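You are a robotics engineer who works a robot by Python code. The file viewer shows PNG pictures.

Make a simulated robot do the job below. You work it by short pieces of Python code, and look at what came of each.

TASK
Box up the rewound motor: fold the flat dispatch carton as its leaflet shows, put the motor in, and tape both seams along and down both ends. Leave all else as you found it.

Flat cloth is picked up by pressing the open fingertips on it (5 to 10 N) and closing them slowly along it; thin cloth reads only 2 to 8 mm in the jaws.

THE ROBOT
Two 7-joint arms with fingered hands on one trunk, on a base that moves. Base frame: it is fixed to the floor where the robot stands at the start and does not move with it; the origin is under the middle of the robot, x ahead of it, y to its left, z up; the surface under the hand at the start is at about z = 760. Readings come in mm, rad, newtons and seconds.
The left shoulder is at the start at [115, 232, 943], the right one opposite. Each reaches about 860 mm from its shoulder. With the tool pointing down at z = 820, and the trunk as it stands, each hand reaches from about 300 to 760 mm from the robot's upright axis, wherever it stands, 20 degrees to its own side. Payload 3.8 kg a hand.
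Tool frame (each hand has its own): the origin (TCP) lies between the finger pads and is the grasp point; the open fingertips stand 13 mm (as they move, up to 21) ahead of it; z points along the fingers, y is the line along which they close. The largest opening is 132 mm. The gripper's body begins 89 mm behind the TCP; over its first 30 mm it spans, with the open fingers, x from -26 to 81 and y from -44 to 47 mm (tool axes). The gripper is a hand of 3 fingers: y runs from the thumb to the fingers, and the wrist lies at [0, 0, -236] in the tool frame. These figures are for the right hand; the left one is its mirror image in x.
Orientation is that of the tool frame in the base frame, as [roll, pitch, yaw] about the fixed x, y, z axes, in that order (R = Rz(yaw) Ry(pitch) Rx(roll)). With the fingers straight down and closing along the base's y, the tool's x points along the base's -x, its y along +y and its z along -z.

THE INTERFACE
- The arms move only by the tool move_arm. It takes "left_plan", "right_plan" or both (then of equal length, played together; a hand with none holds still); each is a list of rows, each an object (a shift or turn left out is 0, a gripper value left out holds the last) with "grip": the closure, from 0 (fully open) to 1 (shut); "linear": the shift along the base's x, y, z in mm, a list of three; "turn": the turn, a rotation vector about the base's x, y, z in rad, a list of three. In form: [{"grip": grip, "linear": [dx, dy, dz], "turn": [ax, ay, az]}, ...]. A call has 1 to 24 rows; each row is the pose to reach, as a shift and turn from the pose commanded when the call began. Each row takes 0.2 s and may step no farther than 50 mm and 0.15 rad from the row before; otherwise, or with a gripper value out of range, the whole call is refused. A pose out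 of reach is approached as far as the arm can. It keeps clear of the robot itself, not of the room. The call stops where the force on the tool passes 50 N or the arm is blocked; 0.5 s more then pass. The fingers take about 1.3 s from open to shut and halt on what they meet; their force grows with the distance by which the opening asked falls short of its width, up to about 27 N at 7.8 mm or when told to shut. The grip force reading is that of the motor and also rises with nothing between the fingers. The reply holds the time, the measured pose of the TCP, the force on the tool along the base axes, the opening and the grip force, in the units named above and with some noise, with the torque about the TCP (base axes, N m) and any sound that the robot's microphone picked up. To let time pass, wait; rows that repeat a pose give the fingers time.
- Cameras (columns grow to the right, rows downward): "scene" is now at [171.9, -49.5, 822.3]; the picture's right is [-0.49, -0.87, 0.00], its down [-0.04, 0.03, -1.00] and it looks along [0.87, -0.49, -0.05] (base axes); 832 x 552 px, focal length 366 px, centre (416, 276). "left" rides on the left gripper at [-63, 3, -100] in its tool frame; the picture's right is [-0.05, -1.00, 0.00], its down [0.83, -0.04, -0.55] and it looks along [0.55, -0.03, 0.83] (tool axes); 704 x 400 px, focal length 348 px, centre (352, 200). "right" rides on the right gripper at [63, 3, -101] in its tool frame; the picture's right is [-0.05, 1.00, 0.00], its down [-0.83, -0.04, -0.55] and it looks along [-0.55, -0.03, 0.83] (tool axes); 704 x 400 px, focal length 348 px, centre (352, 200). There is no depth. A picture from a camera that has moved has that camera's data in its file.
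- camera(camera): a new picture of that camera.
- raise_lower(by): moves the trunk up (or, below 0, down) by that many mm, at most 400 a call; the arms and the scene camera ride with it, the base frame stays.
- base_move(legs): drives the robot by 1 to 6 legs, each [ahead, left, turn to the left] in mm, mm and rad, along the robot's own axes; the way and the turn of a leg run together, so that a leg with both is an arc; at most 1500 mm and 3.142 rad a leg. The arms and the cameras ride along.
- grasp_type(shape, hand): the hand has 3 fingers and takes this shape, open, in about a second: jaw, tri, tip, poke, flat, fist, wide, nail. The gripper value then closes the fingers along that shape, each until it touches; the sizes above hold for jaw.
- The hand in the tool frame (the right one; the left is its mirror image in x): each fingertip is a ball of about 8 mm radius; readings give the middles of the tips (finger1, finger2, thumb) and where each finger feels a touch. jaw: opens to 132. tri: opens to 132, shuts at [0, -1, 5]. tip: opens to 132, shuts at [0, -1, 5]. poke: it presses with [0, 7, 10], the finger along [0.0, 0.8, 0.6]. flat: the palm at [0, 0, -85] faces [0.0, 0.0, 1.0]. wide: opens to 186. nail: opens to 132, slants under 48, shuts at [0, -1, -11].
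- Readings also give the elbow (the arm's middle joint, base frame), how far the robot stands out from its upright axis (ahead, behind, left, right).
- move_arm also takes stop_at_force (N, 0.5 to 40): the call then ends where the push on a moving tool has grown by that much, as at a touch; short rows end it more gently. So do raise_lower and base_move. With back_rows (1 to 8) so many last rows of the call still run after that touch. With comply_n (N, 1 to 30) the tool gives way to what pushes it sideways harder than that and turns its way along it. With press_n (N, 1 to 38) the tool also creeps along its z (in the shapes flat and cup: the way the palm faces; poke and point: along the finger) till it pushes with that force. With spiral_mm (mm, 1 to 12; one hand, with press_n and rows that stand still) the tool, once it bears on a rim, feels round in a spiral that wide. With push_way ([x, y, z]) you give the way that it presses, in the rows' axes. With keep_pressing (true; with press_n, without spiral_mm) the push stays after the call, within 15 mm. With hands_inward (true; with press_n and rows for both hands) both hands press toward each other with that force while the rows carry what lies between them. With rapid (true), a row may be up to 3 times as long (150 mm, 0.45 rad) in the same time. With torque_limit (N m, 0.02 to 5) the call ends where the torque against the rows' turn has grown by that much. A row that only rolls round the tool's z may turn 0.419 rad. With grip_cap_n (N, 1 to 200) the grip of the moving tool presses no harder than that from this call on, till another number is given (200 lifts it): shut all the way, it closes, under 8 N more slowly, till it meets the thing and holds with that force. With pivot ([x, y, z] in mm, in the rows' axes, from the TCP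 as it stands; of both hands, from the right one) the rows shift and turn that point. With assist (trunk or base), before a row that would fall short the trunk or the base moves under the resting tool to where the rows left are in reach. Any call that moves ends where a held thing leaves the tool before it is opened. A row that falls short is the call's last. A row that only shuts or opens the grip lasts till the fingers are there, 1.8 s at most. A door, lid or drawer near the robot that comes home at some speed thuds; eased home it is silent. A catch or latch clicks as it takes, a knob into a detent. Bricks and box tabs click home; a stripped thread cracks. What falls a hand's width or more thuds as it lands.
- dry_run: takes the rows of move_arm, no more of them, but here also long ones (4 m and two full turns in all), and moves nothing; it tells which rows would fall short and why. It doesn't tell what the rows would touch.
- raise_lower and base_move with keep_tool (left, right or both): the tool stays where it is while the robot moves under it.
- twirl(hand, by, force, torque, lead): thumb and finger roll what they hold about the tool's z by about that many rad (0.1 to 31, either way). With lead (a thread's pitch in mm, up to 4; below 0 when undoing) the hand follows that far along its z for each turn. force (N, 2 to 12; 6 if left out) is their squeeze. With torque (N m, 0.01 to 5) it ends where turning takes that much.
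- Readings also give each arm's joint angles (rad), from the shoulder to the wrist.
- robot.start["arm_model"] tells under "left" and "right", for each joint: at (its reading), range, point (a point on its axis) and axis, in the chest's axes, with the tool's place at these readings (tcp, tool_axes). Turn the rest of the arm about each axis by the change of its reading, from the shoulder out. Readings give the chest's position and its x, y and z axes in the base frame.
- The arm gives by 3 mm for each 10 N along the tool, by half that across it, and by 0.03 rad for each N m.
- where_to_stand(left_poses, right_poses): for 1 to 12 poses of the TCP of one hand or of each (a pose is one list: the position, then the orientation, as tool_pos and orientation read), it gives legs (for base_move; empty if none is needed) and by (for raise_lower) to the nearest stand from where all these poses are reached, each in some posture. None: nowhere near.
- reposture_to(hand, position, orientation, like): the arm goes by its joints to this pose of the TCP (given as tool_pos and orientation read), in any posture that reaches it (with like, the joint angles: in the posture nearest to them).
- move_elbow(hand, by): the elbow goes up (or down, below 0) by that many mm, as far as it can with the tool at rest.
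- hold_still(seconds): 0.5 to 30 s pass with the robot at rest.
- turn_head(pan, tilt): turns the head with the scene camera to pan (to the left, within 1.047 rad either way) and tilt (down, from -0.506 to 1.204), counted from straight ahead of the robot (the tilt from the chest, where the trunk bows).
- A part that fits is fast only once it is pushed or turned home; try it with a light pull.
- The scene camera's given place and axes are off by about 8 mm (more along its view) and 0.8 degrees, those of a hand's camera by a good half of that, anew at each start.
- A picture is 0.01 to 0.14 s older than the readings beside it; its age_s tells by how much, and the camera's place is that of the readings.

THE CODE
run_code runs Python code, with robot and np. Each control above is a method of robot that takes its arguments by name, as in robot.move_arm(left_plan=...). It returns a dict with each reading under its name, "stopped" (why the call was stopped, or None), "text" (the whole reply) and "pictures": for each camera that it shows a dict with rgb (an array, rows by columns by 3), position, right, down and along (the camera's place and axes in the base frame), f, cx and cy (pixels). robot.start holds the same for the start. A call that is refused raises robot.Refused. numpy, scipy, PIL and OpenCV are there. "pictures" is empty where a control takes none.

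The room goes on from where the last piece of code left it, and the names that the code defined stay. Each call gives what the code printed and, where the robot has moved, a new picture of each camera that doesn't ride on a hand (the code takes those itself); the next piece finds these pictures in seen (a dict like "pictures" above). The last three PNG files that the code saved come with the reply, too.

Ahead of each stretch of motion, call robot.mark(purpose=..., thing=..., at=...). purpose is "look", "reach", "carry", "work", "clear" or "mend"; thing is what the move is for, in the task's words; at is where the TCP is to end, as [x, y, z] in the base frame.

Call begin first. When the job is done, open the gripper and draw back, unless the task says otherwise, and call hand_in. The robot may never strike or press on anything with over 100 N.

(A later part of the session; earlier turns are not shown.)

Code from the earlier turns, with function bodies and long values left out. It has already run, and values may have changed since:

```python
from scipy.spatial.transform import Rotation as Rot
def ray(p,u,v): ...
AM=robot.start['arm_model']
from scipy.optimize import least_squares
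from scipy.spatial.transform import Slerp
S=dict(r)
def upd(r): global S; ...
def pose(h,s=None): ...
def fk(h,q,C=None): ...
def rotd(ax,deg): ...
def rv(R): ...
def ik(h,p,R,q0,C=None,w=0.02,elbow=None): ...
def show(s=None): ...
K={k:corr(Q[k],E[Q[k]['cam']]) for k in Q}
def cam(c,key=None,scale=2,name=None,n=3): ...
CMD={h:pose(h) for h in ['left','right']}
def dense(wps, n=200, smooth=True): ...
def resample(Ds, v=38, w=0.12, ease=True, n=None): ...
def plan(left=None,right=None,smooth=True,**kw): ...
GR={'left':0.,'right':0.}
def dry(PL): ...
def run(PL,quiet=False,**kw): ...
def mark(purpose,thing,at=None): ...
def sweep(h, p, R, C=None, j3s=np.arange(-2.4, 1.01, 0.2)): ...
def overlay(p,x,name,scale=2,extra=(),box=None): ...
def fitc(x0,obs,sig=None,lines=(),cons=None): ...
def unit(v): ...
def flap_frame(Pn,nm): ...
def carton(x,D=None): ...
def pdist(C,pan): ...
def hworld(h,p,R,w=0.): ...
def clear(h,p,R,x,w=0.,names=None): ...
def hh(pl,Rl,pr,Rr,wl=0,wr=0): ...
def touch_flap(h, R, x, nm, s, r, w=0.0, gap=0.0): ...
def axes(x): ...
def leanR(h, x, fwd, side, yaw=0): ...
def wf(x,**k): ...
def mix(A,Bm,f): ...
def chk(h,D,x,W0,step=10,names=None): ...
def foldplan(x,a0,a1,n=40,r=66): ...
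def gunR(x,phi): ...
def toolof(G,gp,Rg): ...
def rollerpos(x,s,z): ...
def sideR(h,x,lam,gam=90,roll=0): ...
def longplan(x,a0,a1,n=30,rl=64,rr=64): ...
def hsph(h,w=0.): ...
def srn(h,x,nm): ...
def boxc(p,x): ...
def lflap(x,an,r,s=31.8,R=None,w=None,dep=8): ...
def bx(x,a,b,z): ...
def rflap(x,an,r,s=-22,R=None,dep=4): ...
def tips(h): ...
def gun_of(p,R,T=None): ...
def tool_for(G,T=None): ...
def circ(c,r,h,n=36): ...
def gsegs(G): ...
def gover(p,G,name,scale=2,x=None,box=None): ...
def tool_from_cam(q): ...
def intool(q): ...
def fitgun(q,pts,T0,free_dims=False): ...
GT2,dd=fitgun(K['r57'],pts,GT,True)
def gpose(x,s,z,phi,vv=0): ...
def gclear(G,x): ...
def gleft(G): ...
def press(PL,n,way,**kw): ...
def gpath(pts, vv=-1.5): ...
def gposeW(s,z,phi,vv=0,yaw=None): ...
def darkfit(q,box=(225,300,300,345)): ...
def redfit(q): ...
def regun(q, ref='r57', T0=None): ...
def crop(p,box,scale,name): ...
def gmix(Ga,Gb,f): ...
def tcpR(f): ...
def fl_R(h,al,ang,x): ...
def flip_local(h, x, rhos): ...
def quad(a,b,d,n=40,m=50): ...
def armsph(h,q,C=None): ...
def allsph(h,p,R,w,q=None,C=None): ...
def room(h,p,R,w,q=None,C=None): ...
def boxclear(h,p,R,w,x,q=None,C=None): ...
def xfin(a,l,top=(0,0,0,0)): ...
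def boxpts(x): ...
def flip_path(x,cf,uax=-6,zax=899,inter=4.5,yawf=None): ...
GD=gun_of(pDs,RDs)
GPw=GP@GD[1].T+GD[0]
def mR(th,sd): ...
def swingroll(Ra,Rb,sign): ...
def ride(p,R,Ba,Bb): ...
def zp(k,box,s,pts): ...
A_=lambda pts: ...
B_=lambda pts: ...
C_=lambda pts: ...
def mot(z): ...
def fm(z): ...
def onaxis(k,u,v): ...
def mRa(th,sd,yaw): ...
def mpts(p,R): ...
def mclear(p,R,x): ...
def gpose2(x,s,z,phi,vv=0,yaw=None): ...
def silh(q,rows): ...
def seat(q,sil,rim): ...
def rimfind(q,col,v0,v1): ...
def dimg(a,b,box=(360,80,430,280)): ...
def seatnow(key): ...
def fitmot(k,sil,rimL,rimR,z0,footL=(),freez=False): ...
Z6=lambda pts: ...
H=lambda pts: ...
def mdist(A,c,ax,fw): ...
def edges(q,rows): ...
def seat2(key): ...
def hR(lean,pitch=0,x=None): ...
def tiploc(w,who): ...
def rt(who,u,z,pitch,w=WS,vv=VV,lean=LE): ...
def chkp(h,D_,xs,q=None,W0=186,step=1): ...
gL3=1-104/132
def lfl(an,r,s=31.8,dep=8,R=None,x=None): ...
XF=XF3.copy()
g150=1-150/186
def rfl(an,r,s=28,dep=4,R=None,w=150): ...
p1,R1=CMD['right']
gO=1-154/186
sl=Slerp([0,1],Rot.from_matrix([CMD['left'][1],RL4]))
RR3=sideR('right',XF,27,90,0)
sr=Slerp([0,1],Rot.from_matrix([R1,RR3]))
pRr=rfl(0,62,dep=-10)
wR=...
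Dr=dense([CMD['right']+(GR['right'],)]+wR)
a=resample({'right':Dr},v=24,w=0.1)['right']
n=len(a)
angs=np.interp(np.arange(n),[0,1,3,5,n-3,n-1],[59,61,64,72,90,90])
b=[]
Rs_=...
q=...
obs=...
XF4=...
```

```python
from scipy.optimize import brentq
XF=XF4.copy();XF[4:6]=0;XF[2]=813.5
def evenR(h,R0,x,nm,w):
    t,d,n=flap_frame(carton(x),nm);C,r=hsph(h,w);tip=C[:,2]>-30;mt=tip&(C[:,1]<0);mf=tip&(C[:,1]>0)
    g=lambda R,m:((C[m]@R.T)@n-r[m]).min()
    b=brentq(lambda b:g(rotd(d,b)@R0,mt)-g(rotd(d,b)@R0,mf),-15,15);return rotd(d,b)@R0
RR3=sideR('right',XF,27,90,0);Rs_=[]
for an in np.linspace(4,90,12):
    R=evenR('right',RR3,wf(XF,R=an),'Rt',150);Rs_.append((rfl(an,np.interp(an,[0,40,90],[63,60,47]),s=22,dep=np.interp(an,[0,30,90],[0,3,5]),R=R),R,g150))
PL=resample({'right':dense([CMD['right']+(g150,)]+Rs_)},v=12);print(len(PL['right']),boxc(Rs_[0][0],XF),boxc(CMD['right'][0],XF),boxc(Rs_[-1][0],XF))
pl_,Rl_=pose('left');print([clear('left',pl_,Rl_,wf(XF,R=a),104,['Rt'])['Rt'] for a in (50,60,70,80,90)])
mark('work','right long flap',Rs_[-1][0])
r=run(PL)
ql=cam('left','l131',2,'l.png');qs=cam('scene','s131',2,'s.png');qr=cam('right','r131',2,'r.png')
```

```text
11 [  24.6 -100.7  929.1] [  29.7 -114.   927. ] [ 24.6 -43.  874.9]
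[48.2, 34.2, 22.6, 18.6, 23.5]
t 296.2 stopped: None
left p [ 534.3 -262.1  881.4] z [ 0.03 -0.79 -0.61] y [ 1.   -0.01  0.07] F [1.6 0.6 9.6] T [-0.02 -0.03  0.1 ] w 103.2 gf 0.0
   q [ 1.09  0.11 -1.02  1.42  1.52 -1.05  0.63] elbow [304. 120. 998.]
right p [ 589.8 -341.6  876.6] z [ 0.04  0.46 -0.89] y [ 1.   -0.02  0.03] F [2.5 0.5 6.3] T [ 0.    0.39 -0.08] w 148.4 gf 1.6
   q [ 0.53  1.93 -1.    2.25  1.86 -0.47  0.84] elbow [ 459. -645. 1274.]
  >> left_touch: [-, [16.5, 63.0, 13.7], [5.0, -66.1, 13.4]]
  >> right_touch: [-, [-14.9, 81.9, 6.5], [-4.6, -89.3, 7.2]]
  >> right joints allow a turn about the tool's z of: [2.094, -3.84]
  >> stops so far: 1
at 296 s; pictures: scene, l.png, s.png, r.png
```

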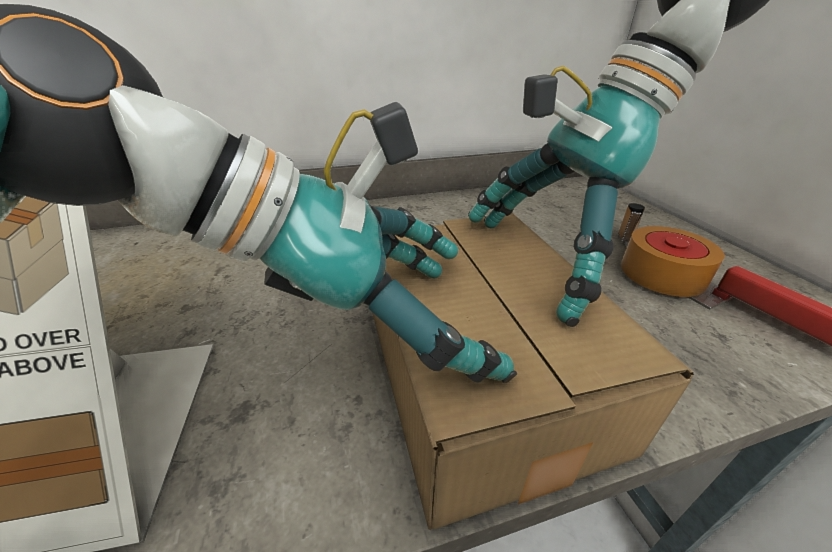

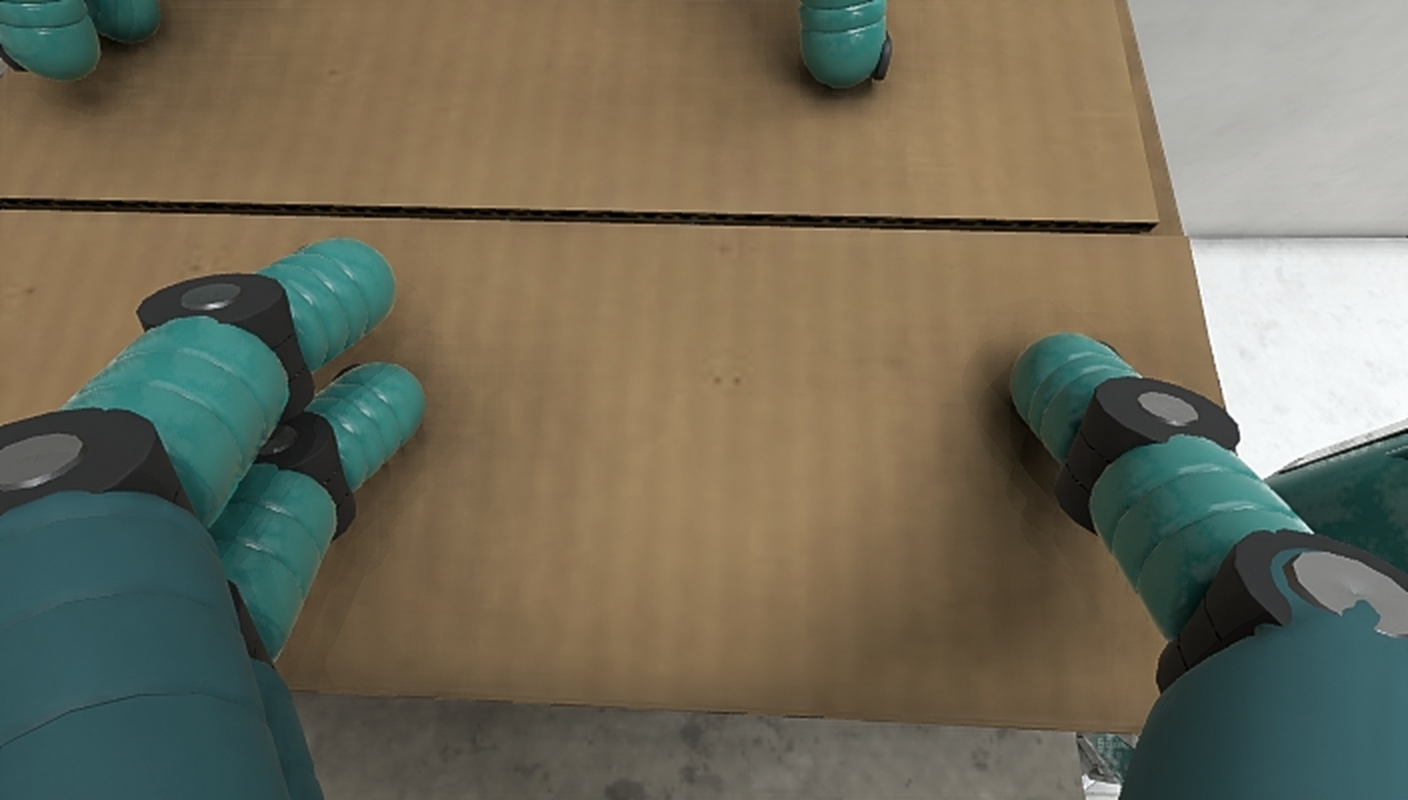

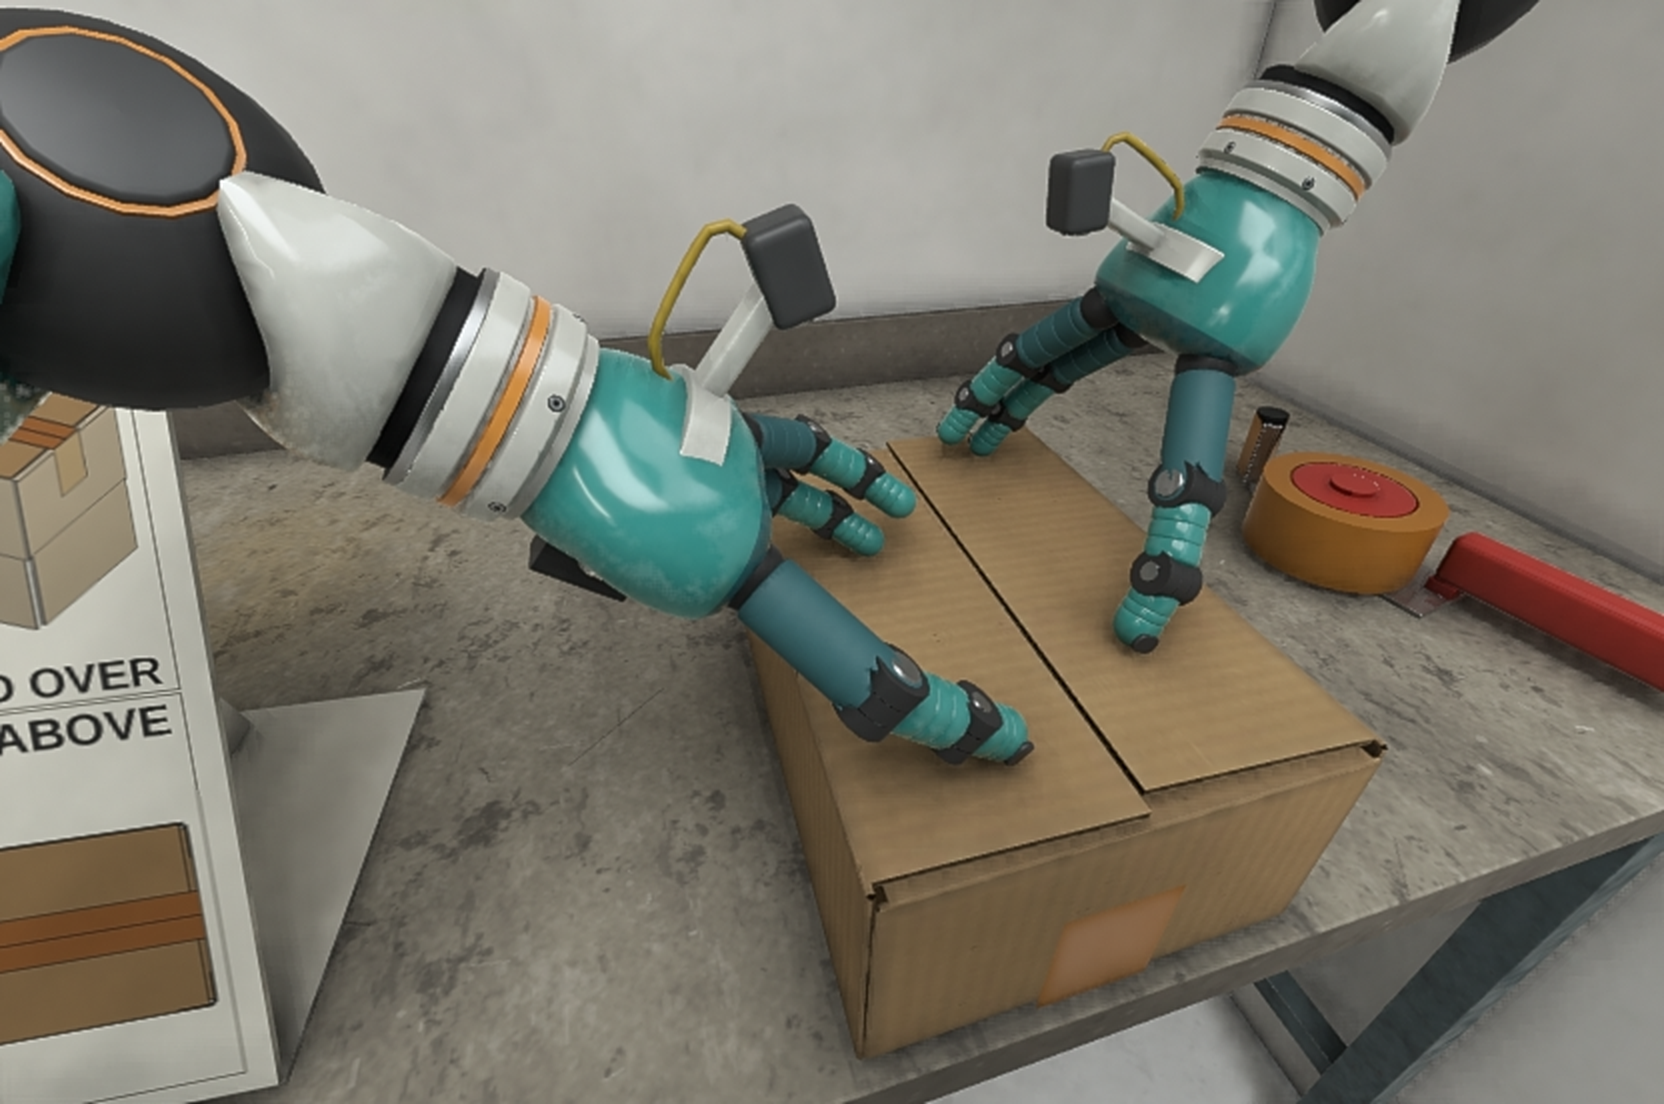

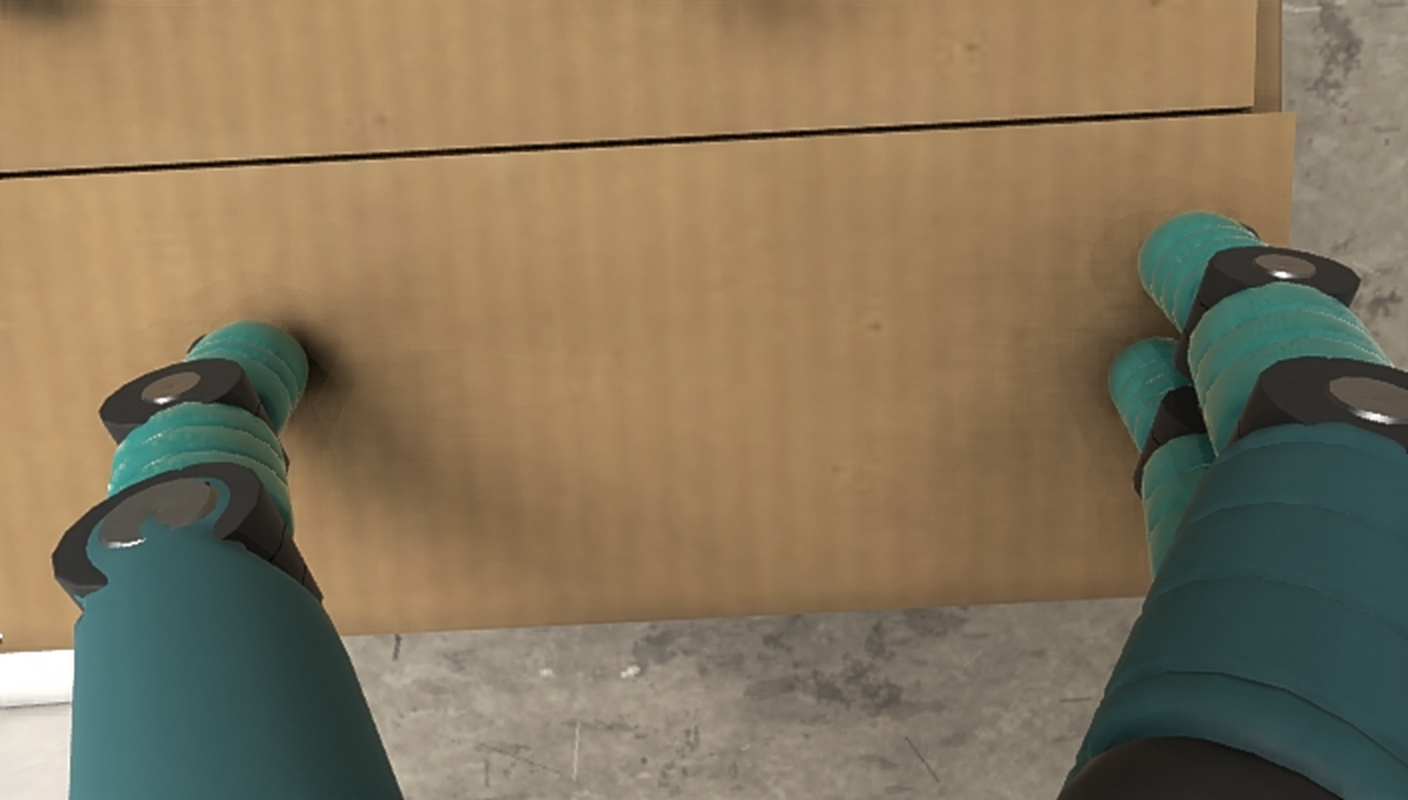

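```python
print([boxc(t,XF).round(1) for t in tips('left')],[boxc(t,XF).round(1) for t in tips('right')])
pl0,Rl0=CMD['left'];pm,Rm=pose('left');f2=(np.array(tips('left'))[1]-pm)@Rm;piv=pl0+Rl0@f2;k_=np.array([0,0,1.])
def lsw(yaw,lift,dz,sh=0):
    R=rotd(k_,yaw)@Rl0;R=rotd(unit(np.cross(R[:,1],k_)),-lift)@R;return (piv+[0,sh,dz]-R@f2,R,gL3)
wl=[lsw(1,1.5,0.6),lsw(7,3.6,1,-1),lsw(15,3.8,1,-3),lsw(21,2.8,0.5,-4),lsw(22,0.8,-1.5,-4),lsw(22,-0.3,-3.5,-4)]
for p,R,g in wl:
    A,r=hworld('left',p,R,104);print([boxc(p+R@np.array(t_),XF).round(0) for t_ in ([-12,60,5],[12,60,5],[0,-60,4])],hh(p,R,*pose('right'),104,150))
pr0,Rr0=CMD['right']
b=resample({'left':dense([CMD['left']+(gL3,)]+wl)},v=10,w=0.06)['left'];n=len(b)
a=[(pr0-[0,0,min(3.5,1.5*(i+1))],Rr0,g150) for i in range(n)];print(n)
mark('work','long flaps',wl[-1][0])
r=run({'left':b,'right':a})
ql=cam('left','l132',2,'l.png');qs=cam('scene','s132',2,'s.png')
print([boxc(t,XF).round(1) for t in tips('left')])
```

```text
[array([ 26.7,  27.5, 891.8]), array([ 27. ,  42.2, 873.1]), array([-94.1,  34.6, 874.6])] [array([103.8, -28.7, 883.2]), array([105.4, -50.4, 872.2]), array([-57.8, -39.4, 874. ])]
[array([ 26.,  28., 889.]), array([ 26.,  42., 870.]), array([-94.,  32., 875.])] 61.2
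[array([ 28.,  27., 889.]), array([ 26.,  42., 870.]), array([-92.,  19., 880.])] 48.5
[array([ 30.,  25., 889.]), array([ 26.,  40., 870.]), array([-88.,   1., 880.])] 30.7
[array([ 31.,  25., 889.]), array([ 26.,  39., 870.]), array([-83., -12., 878.])] 17.6
[array([ 31.,  25., 887.]), array([ 26.,  39., 868.]), array([-83., -14., 872.])] 15.4
[array([ 30.,  25., 885.]), array([ 26.,  39., 866.]), array([-83., -14., 867.])] 16.1
10
t 298.8 stopped: None
left p [ 537.8 -286.8  881.6] z [ 0.33 -0.72 -0.6 ] y [0.93 0.37 0.07] F [-0.6  3.3 16.5] T [-0.04  0.19 -0.04] w 103.5 gf 0.0
   q [ 1.02  0.12 -1.13  1.67  0.98 -0.87  1.34] elbow [289. 121. 977.]
right p [ 590.2 -341.6  875.2] z [ 0.03  0.46 -0.89] y [ 1.   -0.02  0.03] F [ 1.7 -1.   9.1] T [-0.    0.29  0.  ] w 149.1 gf 1.2
   q [ 0.53  1.93 -1.    2.25  1.86 -0.46  0.84] elbow [ 458. -647. 1274.]
  >> left_touch: [-, [16.0, 63.4, 13.4], [5.2, -67.5, 13.5]]
  >> right_touch: [-, [-15.4, 87.0, 4.7], [-4.8, -91.3, 5.5]]
  >> left joints allow a turn about the tool's z of: [6.283, -1.92]
  >> right joints allow a turn about the tool's z of: [2.094, -3.84]
  >> stops so far: 1
[array([ 30.4,  26.1, 892.2]), array([ 26.3,  40.1, 873.4]), array([-84.1, -12.9, 874.6])]
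at 299 s; pictures: scene, l.png, s.png
```

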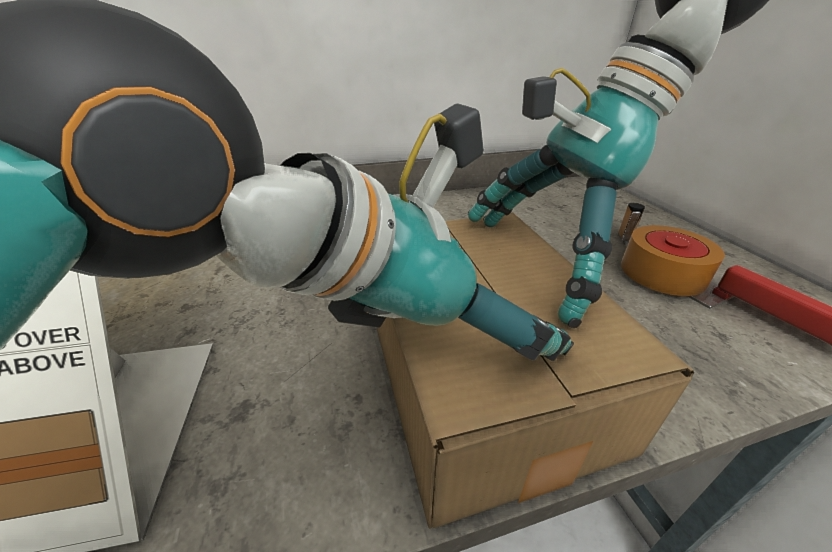

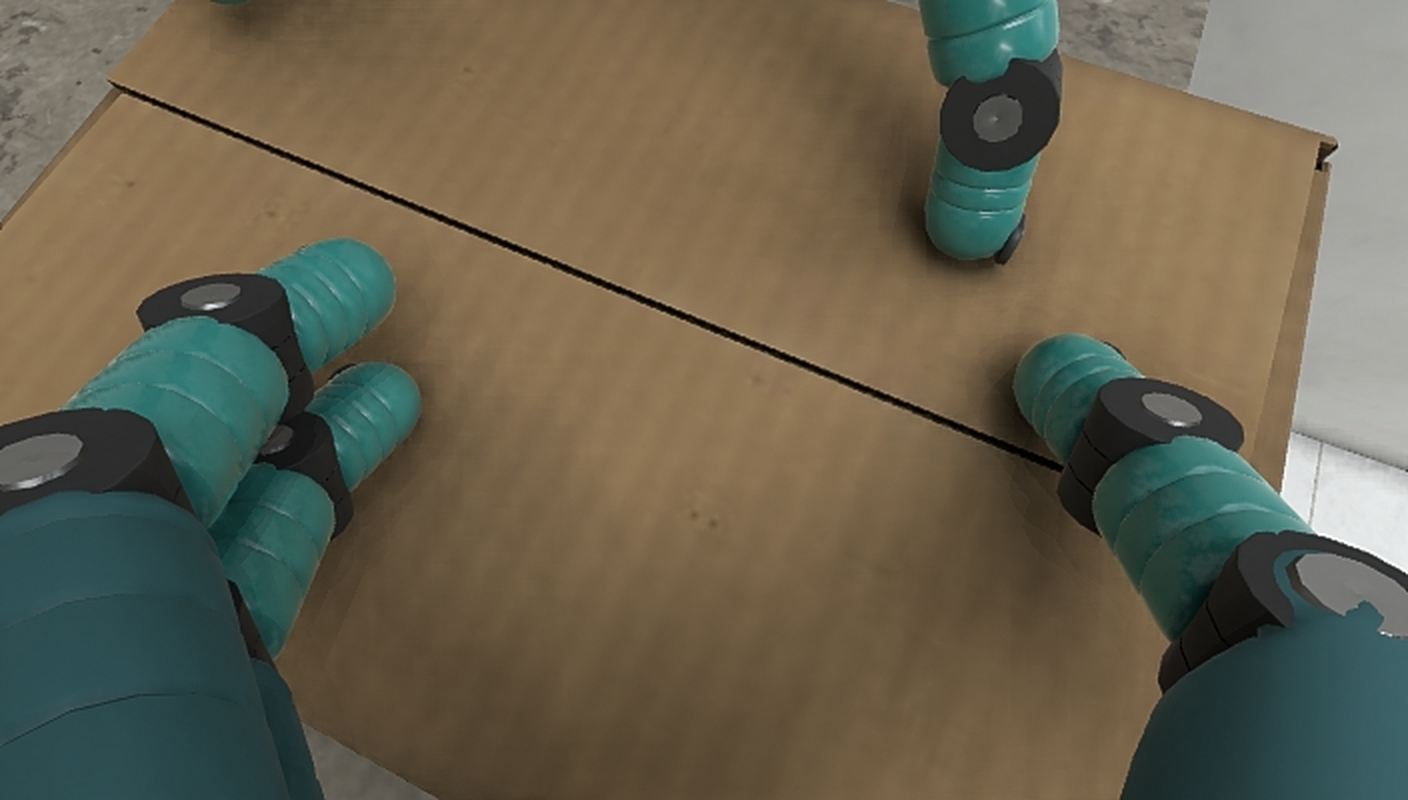

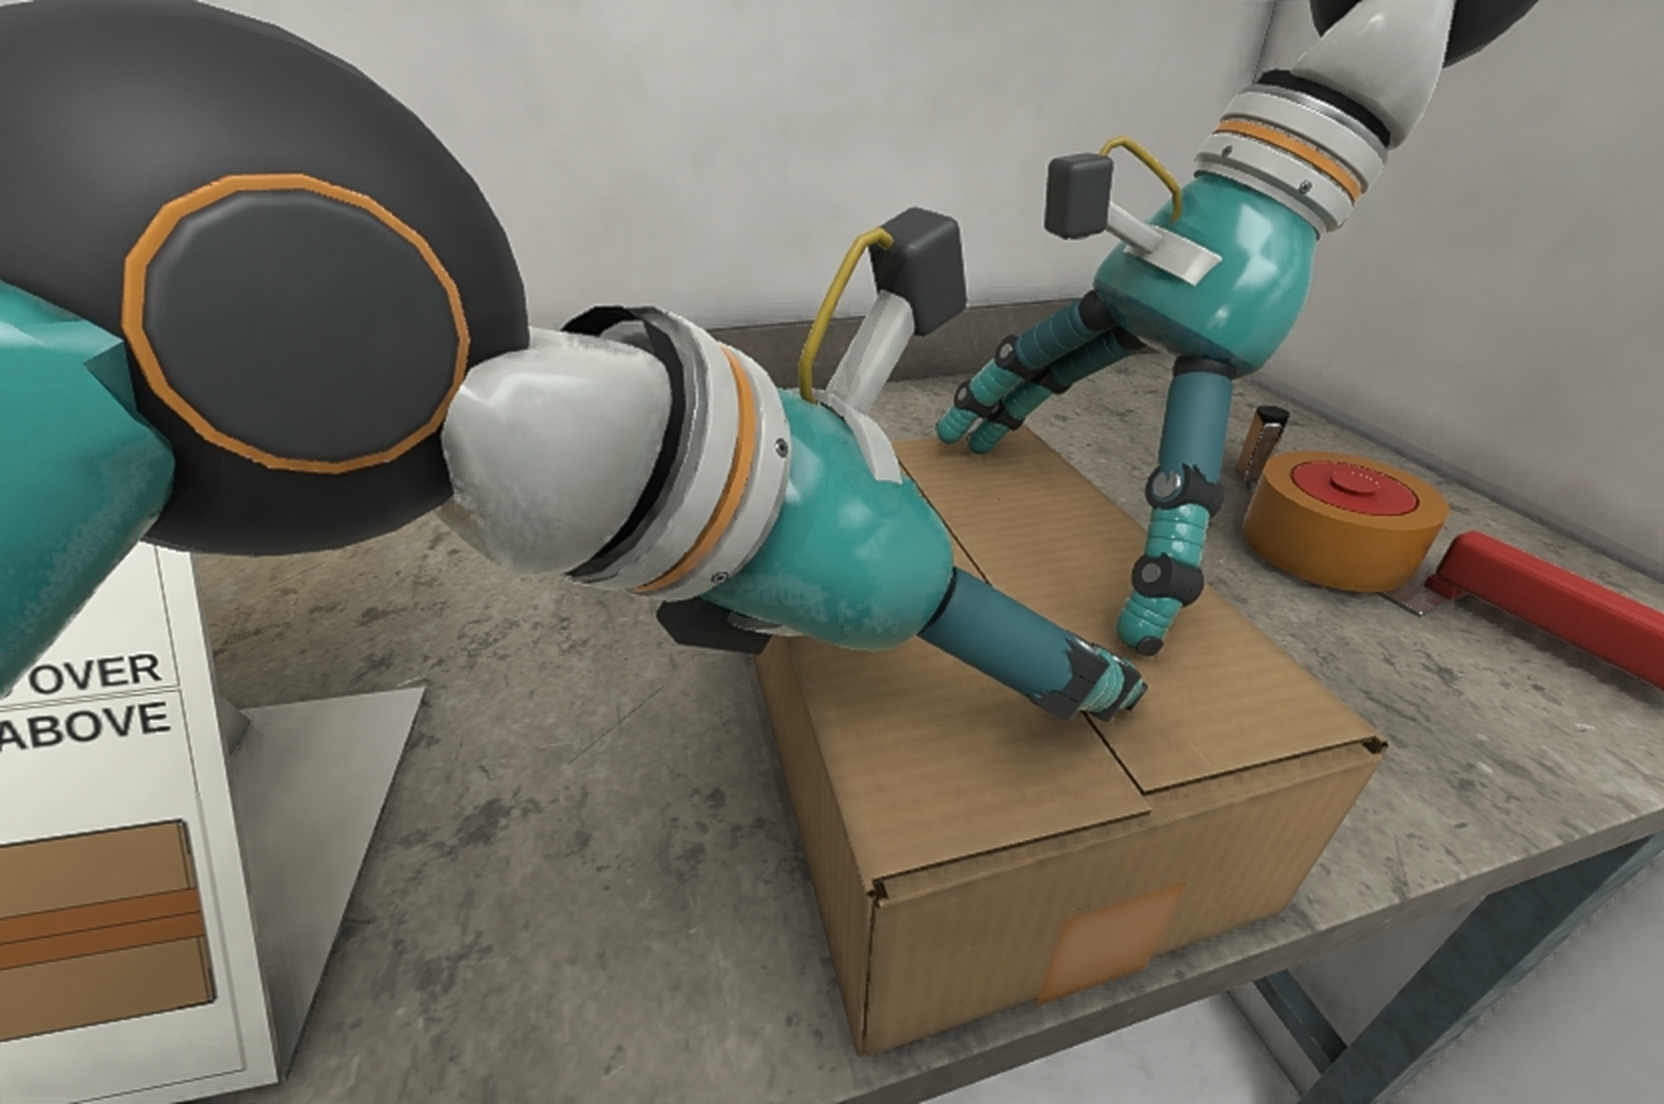

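```python
obs=[('l132',k,u/2,v/2) for k,u,v in [('Rtf1o',108,80),('Ltf0o',121,91),('Rtw0o',1338,143)]]+[('r131',k,u/2,v/2) for k,u,v in [('Rtf1o',1295,113),('Ltf0o',1253,105)]]+[('s132',k,u/2,v/2) for k,u,v in [('Ltf1o',1150,812),('Rtf0o',1143,791),('Lbw1o',862,1055),('Rbw0o',1280,913),('Ltw1o',872,887),('Rtw0o',1388,745)]]
XF5=fitc(wf(XF,L=90,R=90,F=90,N=90),obs,sig=[10,10,1,4,.2,.2,1.5,2,2,2,2]+[.1]*4,lines=[('l132','Ltf0o','Ltf1o',520,232),('r131','Ltf0o','Ltf1o',0,87),('r131','Rtf0o','Rtf1o',0,90),('r131','Rth0o','Rth1o',200,317),('r131','Rth0o','Rth1o',560,298)])
XC=XF5.copy();XC[4:6]=0;XW=XC.copy();XW[3]=XC[3]+XC[6]-90;ZT=864.5
pGg,RGg=tool_for(GD,GT2);print(pGg,RGg.round(2))
p1,R1=CMD['right'];sr=Slerp([0,1],Rot.from_matrix([R1,RGg]));print(np.degrees(Rot.from_matrix(RGg@R1.T).magnitude()))
gO=1-156/186;gG=1-148/186;preG=pGg-62*RGg[:,2]
wR=[(p1+[0,-6,28],R1,gO),(np.array([600,-440,930.]),sr(0.3).as_matrix(),gO),(np.array([612,-570,905.]),sr(0.8).as_matrix(),gG),(preG,RGg,gG)]
PL=plan(right=wR,v=36,w=0.125);q=np.array(S['right_joint angles'])
for p,R,g in PL['right']+[(pGg,RGg,gG)]:
    q,e=ik('right',p,R,q);A,r=hworld('right',p,R,150);print(p.round(),q.round(2),round(e),fk('right',q)[2][3].round(),boxclear('right',p,R,150,XC),room('right',p,R,150,q)['wall'],round((np.linalg.norm(A[:,None]-GPw[None],axis=2)-r[:,None]).min()),hh(*pose('left'),p,R,104,150))
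r=dry(PL)
pS,RS=tool_for(gposeW(168,806,10,0),GT2);s2=Slerp([0,1],Rot.from_matrix([RGg,RS]))
for f in np.linspace(0,1,9):
    p=pGg+(pS-pGg)*f+[0,0,110*np.sin(np.pi*f)];R=s2(f).as_matrix();q,e=ik('right',p,R,q);G=gun_of(p,R,GT2);print(p.round(),q.round(2),round(e),fk('right',q)[2][3].round(),gclear(G,XC),room('right',p,R,98,q)['wall'])
```

```text
fit [ 568.3 -304.5  813.3   -1.3   -0.2   -0.2   91.4   91.2   90.    92.5   90.    90.    90.    90.    90. ] res [ 0.1 -4.5  3.4 -2.1 -3.4 -4.8 -4.3 -3.7  0.1  0.1 -0.5 -0.1  0.9  2.  -2.1 -1.6 -0.1 -0.2 -2.3  0.7  1.  -0.5  2.3 -1.2  2.5  2.5  0.6]
[ 646.453 -625.658  795.921] [[-0.9  -0.2   0.39]
 [-0.18  0.98  0.09]
 [-0.4   0.01 -0.92]]
109.99993465223481
[ 590. -347.  889.] [ 0.55  1.98 -0.99  2.27  1.93 -0.48  0.79] 0 [ 450. -645. 1289.] ('Rt', 10) 120 206 23.4
[ 591. -357.  906.] [ 0.58  2.04 -1.    2.28  2.02 -0.51  0.66] 0 [ 439. -643. 1307.] ('Rt', 25) 122 215 41.7
[ 592. -374.  916.] [ 0.61  2.1  -1.02  2.27  2.07 -0.55  0.5 ] 0 [ 429. -642. 1321.] ('Rt', 31) 123 217 67.8
[ 595. -395.  924.] [ 0.63  2.15 -1.06  2.26  2.11 -0.58  0.32] 0 [ 418. -642. 1333.] ('Rt', 40) 123 209 97.7
[ 597. -417.  928.] [ 0.66  2.19 -1.1   2.25  2.14 -0.6   0.15] 0 [ 408. -641. 1342.] ('Rt', 62) 124 185 117.6
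[ 600. -438.  930.] [ 0.68  2.22 -1.14  2.24  2.13 -0.61  0.  ] 0 [ 400. -641. 1348.] ('Rw', 68) 124 162 126.8
[ 601. -455.  930.] [ 0.69  2.25 -1.17  2.23  2.11 -0.61 -0.13] 0 [ 393. -640. 1353.] ('Rw', 71) 125 142 133.1
[ 603. -472.  928.] [ 0.69  2.27 -1.2   2.23  2.08 -0.59 -0.24] 0 [ 388. -640. 1357.] ('Rw', 73) 125 124 138.5
[ 604. -488.  926.] [ 0.7   2.29 -1.24  2.23  2.04 -0.57 -0.36] 0 [ 383. -640. 1360.] ('Rt', 72) 125 107 143.9
[ 606. -504.  923.] [ 0.7   2.3  -1.28  2.23  2.   -0.54 -0.47] 0 [ 378. -639. 1363.] ('Rw', 72) 126 93 150.0
[ 607. -520.  920.] [ 0.7   2.32 -1.32  2.23  1.95 -0.49 -0.59] 0 [ 375. -639. 1365.] ('Rt', 72) 126 83 157.5
[ 608. -537.  915.] [ 0.7   2.33 -1.37  2.22  1.91 -0.44 -0.7 ] 0 [ 371. -639. 1367.] ('Rt', 75) 126 76 167.0
[ 610. -554.  910.] [ 0.7   2.33 -1.43  2.21  1.87 -0.39 -0.82] 0 [ 369. -640. 1367.] ('Rt', 81) 125 71 179.0
[ 612. -571.  905.] [ 0.71  2.34 -1.5   2.19  1.84 -0.32 -0.96] 0 [ 367. -642. 1365.] ('Rt', 91) 123 68 193.8
[ 615. -590.  893.] [ 0.72  2.32 -1.57  2.16  1.81 -0.24 -1.09] 0 [ 370. -645. 1360.] ('Rt', 103) 120 60 211.6
[ 618. -610.  875.] [ 0.73  2.27 -1.66  2.11  1.77 -0.15 -1.23] 0 [ 377. -650. 1348.] ('Rt', 119) 115 49 226.2
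[ 621. -624.  860.] [ 0.78  2.23 -1.76  2.06  1.78 -0.08 -1.35] 0 [ 382. -655. 1337.] ('Rw', 133) 104 43 239.0
[ 622. -631.  853.] [ 0.85  2.22 -1.85  2.03  1.8  -0.06 -1.44] 0 [ 382. -659. 1329.] ('Rw', 140) 98 42 246.3
[ 646. -626.  796.] [ 1.32  2.04 -2.33  1.88  0.81 -0.06 -0.48] 0 [ 418. -666. 1278.] ('Rw', 134) 99 12 261.7
DRY 18 rows: every row is in reach
right fingertips at the last pose, as now bent (base frame): [[361.0, -728.0, 848.0], [383.0, -730.0, 858.0], [344.0, -893.0, 852.0]]
[ 646. -626.  796.] [ 1.32  2.04 -2.33  1.88  0.81 -0.06 -0.48] 0 [ 418. -666. 1278.] (172.6, 2, 122) 99
[ 663. -587.  854.] [ 1.23  2.13 -1.98  1.89  2.04 -0.41 -1.42] 0 [ 399. -668. 1297.] (130.0, 36, 164) 97
[ 679. -548.  906.] [ 1.32  2.13 -1.85  1.82  2.22 -0.72 -1.3 ] 0 [ 399. -668. 1297.] (92.6, 63, 190) 97
[ 695. -509.  945.] [ 1.38  2.08 -1.77  1.72  2.38 -0.93 -1.15] 0 [ 416. -662. 1292.] (89.7, 81, 222) 103
[ 712. -470.  970.] [ 1.41  2.   -1.75  1.61  2.56 -1.04 -1.  ] 0 [ 440. -653. 1285.] (92.0, 88, 262) 112
[ 728. -431.  977.] [ 1.4   1.91 -1.77  1.52  2.76 -1.06 -0.9 ] 0 [ 465. -641. 1276.] (58.9, 84, 309) 124
[ 745. -392.  969.] [ 0.5   1.77 -0.8   1.44  2.83 -1.07 -0.69] 0 [ 479. -642. 1231.] (24.3, 71, 362) 123
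[ 761. -353.  949.] [ 0.41  1.6  -0.65  1.39  2.83 -1.02 -0.51] 0 [ 490. -639. 1178.] (24.1, 52, 422) 126
[ 777. -314.  923.] [ 0.39  1.42 -0.57  1.34  2.83 -0.94 -0.36] 0 [ 495. -628. 1123.] (24.0, 34, 483) 137
at 299 s; pictures: scene
```

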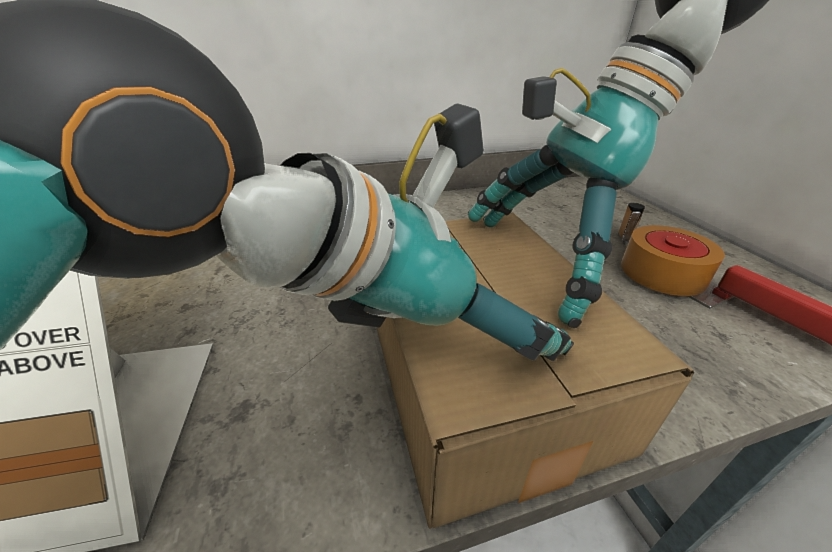

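```python
o=[e for e in sweep('right',preG,RGg,j3s=np.arange(-1.4,0.7,0.2)) if e[0][5]<0]
for q0,el,m in o:
    q=q0;L=[];q,e=ik('right',pGg,RGg,q);L.append(q)
    for f in np.linspace(0,1,9):
        p=pGg+(pS-pGg)*f+[0,0,110*np.sin(np.pi*f)];R=s2(f).as_matrix();q,e=ik('right',p,R,q);L.append(q)
    wl_=min(fk('right',q_)[2][3][1] for q_ in L);qS=q
    for s_,z_,ph in ((146,876,10),(60,875,12),(-20,875,16),(-70,875,22)):
        q,e=ik('right',*tool_for(gposeW(s_,z_,ph,0),GT2),q)
    print(q0.round(2),el.round(),round(m,2),'| far',qS.round(2),'| top',q.round(2),round(e),'elbow l',round(wl_))
```

```text
[ 0.27  2.21 -1.4   2.03 -1.67 -0.11  2.15] [ 418. -633. 1346.] 0.36 | far [ 0.55  1.51 -0.87  1.35 -0.08  0.91  2.63] | top [-0.04  2.31 -0.97  2.48  1.11  0.89  1.14] 0 elbow l -646
[ 0.01  2.23 -1.2   2.03 -1.58 -0.2   2.13] [ 435. -618. 1350.] 0.34 | far [ 0.52  1.49 -0.82  1.35 -0.11  0.92  2.65] | top [-0.04  2.31 -0.97  2.48  1.11  0.89  1.14] 0 elbow l -644
[-0.27  2.27 -1.    2.02 -1.52 -0.3   2.14] [ 456. -597. 1354.] 0.29 | far [ 0.52  1.49 -0.82  1.35 -0.11  0.92  2.66] | top [-0.04  2.31 -0.97  2.48  1.11  0.89  1.14] 0 elbow l -645
[-0.62  2.38 -0.8   2.01 -1.44 -0.49  2.19] [ 490. -559. 1351.] 0.18 | far [ 0.51  1.49 -0.8   1.35 -0.13  0.92  2.66] | top [-0.04  2.31 -0.97  2.48  1.11  0.89  1.14] 0 elbow l -645
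at 299 s; pictures: none, as the robot has not moved
```

```python
sols=[]
for q2 in (1.9,1.6,1.4,1.2,1.0,0.8):
    lim=np.array(AM['right']['range'])
    def f(q): P_,R_,pts=fk('right',q);return np.r_[P_-preG,200*rv(R_@RGg.T),100*(q[1]-q2)]
    s=least_squares(f,[0,q2,-0.5,2.0,0.3,-0.7,-1.0],bounds=(lim[:,0]+.03,lim[:,1]-.03));q0=s.x
    q=q0;L=[];q,e=ik('right',pGg,RGg,q);L.append(q);qg=q
    for f_ in np.linspace(0,1,14):
        p=pGg+(pS-pGg)*f_+[0,0,110*np.sin(np.pi*f_)];R=s2(f_).as_matrix();q,e=ik('right',p,R,q);L.append(q)
    wl_=min(fk('right',q_)[2][3][1] for q_ in L);qS=q;sols.append(q0)
    for s_,z_,ph in ((146,876,10),(100,876,10),(60,875,12),(20,875,14),(-20,875,16),(-70,875,22)):
        q,e=ik('right',*tool_for(gposeW(s_,z_,ph,0),GT2),q)
    print(q0.round(2),round(s.cost,1),fk('right',q0)[2][3].round(),'grasp',qg.round(2),'| far',qS.round(2),'| top',q.round(2),round(e),fk('right',q)[2][3].round(),'elbow l',round(wl_))
```

```text
[ 0.49  2.18 -1.57  2.01  1.25  0.05 -0.81] 418.1 [ 409. -646. 1333.] grasp [ 0.09  2.02 -1.18  1.9   2.15  0.09 -1.66] | far [ 0.39  1.42 -0.57  1.34  2.83 -0.94 -0.36] | top [-0.99  1.2   0.62  2.44  2.48 -0.51 -0.27] 0 [ 270. -726. 1169.] elbow l -648
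[ 0.49  2.15 -1.57  1.99  1.22  0.06 -0.79] 1652.0 [ 414. -648. 1326.] grasp [ 0.05  2.02 -1.14  1.89  2.13  0.09 -1.64] | far [ 0.39  1.42 -0.57  1.34  2.83 -0.94 -0.36] | top [-0.99  1.2   0.62  2.44  2.48 -0.51 -0.27] 0 [ 270. -726. 1169.] elbow l -648
[ 0.49  2.13 -1.57  1.97  1.2   0.07 -0.76] 2928.3 [ 417. -649. 1321.] grasp [ 0.04  2.02 -1.13  1.89  2.13  0.09 -1.63] | far [ 0.39  1.42 -0.57  1.34  2.83 -0.94 -0.36] | top [-0.99  1.2   0.62  2.44  2.48 -0.51 -0.27] 0 [ 270. -726. 1169.] elbow l -647
[-1.05  1.2   0.69  1.98  1.33 -0.79 -1.34] 0.0 [ 263. -726. 1182.] grasp [-0.82  1.22  0.43  1.85  1.23 -0.74 -1.32] | far [ 0.26  1.22 -0.17  1.33  2.43 -1.05 -0.12] | top [-0.85  1.06  0.6   2.44  2.23 -0.64 -0.03] 0 [ 250. -719. 1119.] elbow l -721
[-0.83  1.    0.72  2.    1.23 -1.06 -1.44] 0.0 [ 240. -716. 1108.] grasp [-0.66  0.99  0.53  1.86  1.14 -0.99 -1.46] | far [ 0.24  1.04  0.08  1.33  2.14 -1.2   0.02] | top [-0.65  0.82  0.63  2.45  1.99 -0.91  0.2 ] 0 [ 229. -689. 1037.] elbow l -709
[-0.61  0.8   0.81  2.01  1.12 -1.33 -1.56] 0.0 [ 235. -686. 1031.] grasp [-0.5   0.78  0.66  1.87  1.02 -1.24 -1.6 ] | far [ 0.32  0.77  0.42  1.33  1.75 -1.48  0.13] | top [-0.38  0.48  0.75  2.47  1.81 -1.35  0.37] 0 [ 230. -606.  932.] elbow l -679
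at 299 s; pictures: none, as the robot has not moved
```

```python
qE=sols[4]*0.6+sols[5]*0.4;qE,e=ik('right',preG,RGg,qE);print(qE.round(2),e)
for up in ([0,-14,45],[5,-50,60]):
    pu=p1+np.array(up,float);q0,e=ik('right',pu,R1,np.array(S['right_joint angles']));print('start',q0.round(2))
    for f in np.linspace(0,1,11):
        q=q0+(qE-q0)*f;P_,R_,pts=fk('right',q);A,r=hworld('right',P_,R_,152)
        print('  ',P_.round(),R_[:,2].round(2),pts[3].round(),boxclear('right',P_,R_,152,XC,q),room('right',P_,R_,152,q),round((np.linalg.norm(A[:,None]-GPw[None],axis=2)-r[:,None]).min()),hh(*pose('left'),P_,R_,104,152))
```

```text
[-0.74  0.92  0.75  2.    1.19 -1.17 -1.49] 9.523785156083914e-07
start [ 0.62  2.08 -1.04  2.28  2.11 -0.5   0.64]
   [ 590. -359.  916.] [ 0.04  0.45 -0.89] [ 432. -644. 1315.] ('Rt', 38) {'stand': 304, 'bench': 144, 'wall': 121} 216 44.8
   [ 583. -334.  901.] [-0.03  0.46 -0.89] [ 454. -644. 1286.] ('Rt', 14) {'stand': 257, 'bench': 120, 'wall': 121} 222 35.9
   [ 580. -314.  888.] [-0.06  0.47 -0.88] [ 467. -647. 1252.] ('Rt', -7) {'stand': 216, 'bench': 98, 'wall': 118} 229 27.6
   [ 582. -299.  879.] [-0.07  0.5  -0.87] [ 469. -652. 1215.] ('Rt', -6) {'stand': 191, 'bench': 78, 'wall': 113} 226 15.5
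   [ 590. -295.  872.] [-0.04  0.52 -0.85] [ 461. -661. 1180.] ('Rt', -4) {'stand': 183, 'bench': 63, 'wall': 104} 214 8.3
   [ 604. -303.  867.] [ 0.01  0.54 -0.84] [ 443. -670. 1146.] ('Rt', -11) {'stand': 191, 'bench': 51, 'wall': 95} 193 4.8
   [ 623. -328.  862.] [ 0.09  0.53 -0.84] [ 416. -681. 1117.] ('Rw', -7) {'stand': 214, 'bench': 45, 'wall': 84} 161 1.9
   [ 641. -374.  856.] [ 0.18  0.49 -0.85] [ 380. -691. 1095.] ('Rt', 21) {'stand': 256, 'bench': 44, 'wall': 74} 112 15.7
   [ 652. -441.  850.] [ 0.28  0.41 -0.87] [ 336. -700. 1080.] ('Rt', 3) {'stand': 319, 'bench': 47, 'wall': 65} 46 73.8
   [ 648. -528.  847.] [ 0.35  0.27 -0.89] [ 288. -705. 1073.] ('Rt', 38) {'stand': 402, 'bench': 59, 'wall': 60} 5 157.4
   [ 622. -631.  853.] [ 0.39  0.09 -0.92] [ 235. -706. 1076.] ('Rw', 139) {'stand': 492, 'bench': 79, 'wall': 59} 43 245.2
start [ 0.75  2.17 -1.21  2.24  2.33 -0.56  0.37]
   [ 595. -395.  931.] [ 0.04  0.45 -0.89] [ 408. -647. 1333.] ('Rt', 52) {'stand': 340, 'bench': 159, 'wall': 118} 194 82.7
   [ 587. -366.  911.] [-0.05  0.44 -0.9 ] [ 439. -644. 1307.] ('Rw', 25) {'stand': 287, 'bench': 132, 'wall': 121} 212 72.0
   [ 580. -340.  894.] [-0.11  0.44 -0.89] [ 460. -644. 1273.] ('Rt', 0) {'stand': 239, 'bench': 107, 'wall': 121} 215 30.2
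   [ 577. -319.  881.] [-0.13  0.46 -0.88] [ 470. -648. 1235.] ('Rt', -10) {'stand': 208, 'bench': 84, 'wall': 117} 208 3.1
   [ 581. -307.  871.] [-0.12  0.49 -0.87] [ 467. -656. 1196.] ('Rt', -6) {'stand': 195, 'bench': 65, 'wall': 109} 201 -5.6
   [ 592. -307.  864.] [-0.07  0.51 -0.86] [ 453. -666. 1159.] ('Rt', -10) {'stand': 194, 'bench': 51, 'wall': 99} 189 -11.0
   [ 610. -324.  858.] [ 0.01  0.53 -0.85] [ 427. -677. 1125.] ('Rw', -10) {'stand': 210, 'bench': 43, 'wall': 88} 164 -12.2
   [ 631. -365.  852.] [ 0.12  0.5  -0.86] [ 390. -688. 1099.] ('Lt', 19) {'stand': 247, 'bench': 40, 'wall': 77} 121 -1.7
   [ 646. -430.  847.] [ 0.23  0.43 -0.87] [ 344. -698. 1081.] ('Rt', 1) {'stand': 309, 'bench': 44, 'wall': 67} 57 62.8
   [ 646. -521.  845.] [ 0.33  0.29 -0.9 ] [ 292. -705. 1073.] ('Rw', 31) {'stand': 395, 'bench': 56, 'wall': 60} 6 149.6
   [ 622. -631.  853.] [ 0.39  0.09 -0.92] [ 235. -706. 1076.] ('Rw', 139) {'stand': 492, 'bench': 79, 'wall': 59} 43 245.2
at 299 s; pictures: none, as the robot has not moved
```

```python
q=np.array(S['right_joint angles']);P0,R0_,_=fk('right',q)
for q2 in np.arange(1.9,0.8,-0.1):
    def f(q_): P_,R_,pts=fk('right',q_);return np.r_[P_-P0,200*rv(R_@R0_.T),100*(q_[1]-q2),0.3*(q_-q)]
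    s=least_squares(f,q,bounds=(lim[:,0]+.03,lim[:,1]-.03));q=s.x;print(q.round(2),round(s.cost,1),fk('right',q)[2][3].round())
    if abs(q2-1.1)<0.01: qlow=q
q=qlow
for p,R,g in PL['right'][::3]+[(pGg,RGg,gG)]:
    q,e=ik('right',p,R,q);print('  ',p.round(),q.round(2),round(e),fk('right',q)[2][3].round(),room('right',p,R,150,q)['wall'])
```

```text
[-0.35  1.9  -0.09  2.2   1.87 -0.49  0.85] 0.1 [ 454. -649. 1267.]
[-0.39  1.8   0.02  2.2   1.78 -0.6   0.9 ] 0.0 [ 444. -664. 1242.]
[-0.37  1.7   0.06  2.2   1.71 -0.7   0.93] 0.0 [ 434. -675. 1215.]
[-0.35  1.6   0.09  2.2   1.65 -0.81  0.95] 0.0 [ 424. -683. 1188.]
[-0.32  1.5   0.12  2.2   1.6  -0.91  0.96] 0.0 [ 415. -687. 1159.]
[-0.29  1.4   0.16  2.21  1.56 -1.02  0.96] 0.0 [ 405. -688. 1129.]
[-0.26  1.3   0.19  2.21  1.51 -1.13  0.95] 0.0 [ 397. -686. 1100.]
[-0.23  1.2   0.22  2.21  1.47 -1.24  0.94] 0.0 [ 389. -680. 1070.]
[-0.19  1.1   0.26  2.21  1.43 -1.35  0.93] 0.0 [ 382. -670. 1041.]
[-0.16  1.    0.3   2.21  1.38 -1.46  0.91] 0.0 [ 376. -656. 1013.]
[-0.12  0.9   0.33  2.22  1.34 -1.57  0.89] 0.0 [ 370. -639.  987.]
   [ 590. -347.  889.] [-0.2   1.12  0.31  2.23  1.46 -1.37  0.94] 0 [ 384. -673. 1049.] 92
   [ 595. -395.  924.] [-0.28  1.19  0.5   2.22  1.55 -1.5   0.61] 0 [ 378. -687. 1078.] 78
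   [ 601. -455.  930.] [-0.41  1.18  0.65  2.18  1.52 -1.57  0.16] 0 [ 355. -699. 1090.] 66
   [ 606. -504.  923.] [-0.53  1.14  0.74  2.18  1.42 -1.56 -0.28] 0 [ 325. -707. 1095.] 58
   [ 610. -554.  910.] [-0.66  1.07  0.81  2.17  1.31 -1.46 -0.74] 0 [ 287. -713. 1096.] 52
   [ 618. -610.  875.] [-0.74  0.96  0.79  2.07  1.21 -1.26 -1.28] 0 [ 246. -710. 1086.] 55
   [ 646. -626.  796.] [-0.61  0.92  0.57  1.87  1.1  -1.08 -1.5 ] 0 [ 261. -697. 1050.] 68
at 299 s; pictures: none, as the robot has not moved
```

```python
for e in ((789,107),(831,104),(817,10)):
    oo,d=ray(K['s3'],*e);print((oo+d*(-795-oo[1])/d[1]).round())
mark('reach','tape gun',pose('right')[0])
r=upd(robot.move_elbow(hand='right',by=-265));show()
```

```text
[ 675. -795. 1177.]
[ 619. -795. 1175.]
[ 675. -795. 1318.]
t 302.0 stopped: None
left p [ 538.  -288.2  881. ] z [ 0.33 -0.73 -0.6 ] y [0.93 0.37 0.07] F [-1.7  2.9 14.7] T [-0.07  0.13  0.16] w 105.0 gf 0.0
   q [ 1.03  0.12 -1.13  1.67  0.98 -0.87  1.34] elbow [289. 124. 976.]
right p [ 588.6 -342.7  875.3] z [ 0.03  0.46 -0.89] y [ 1.   -0.02  0.03] F [-1.7  1.4  6.8] T [-0.06  0.27  0.  ] w 152.2 gf 9.9
   q [-0.16  1.    0.31  2.22  1.39 -1.46  0.91] elbow [ 378. -658. 1015.]
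  >> left_touch: [-, [15.8, 65.1, 13.8], [5.7, -68.0, 13.3]]
  >> right_touch: [-, [-16.0, 87.6, 6.4], [-4.5, -91.7, 4.7]]
  >> stops so far: 1
at 302 s; pictures: scene
```

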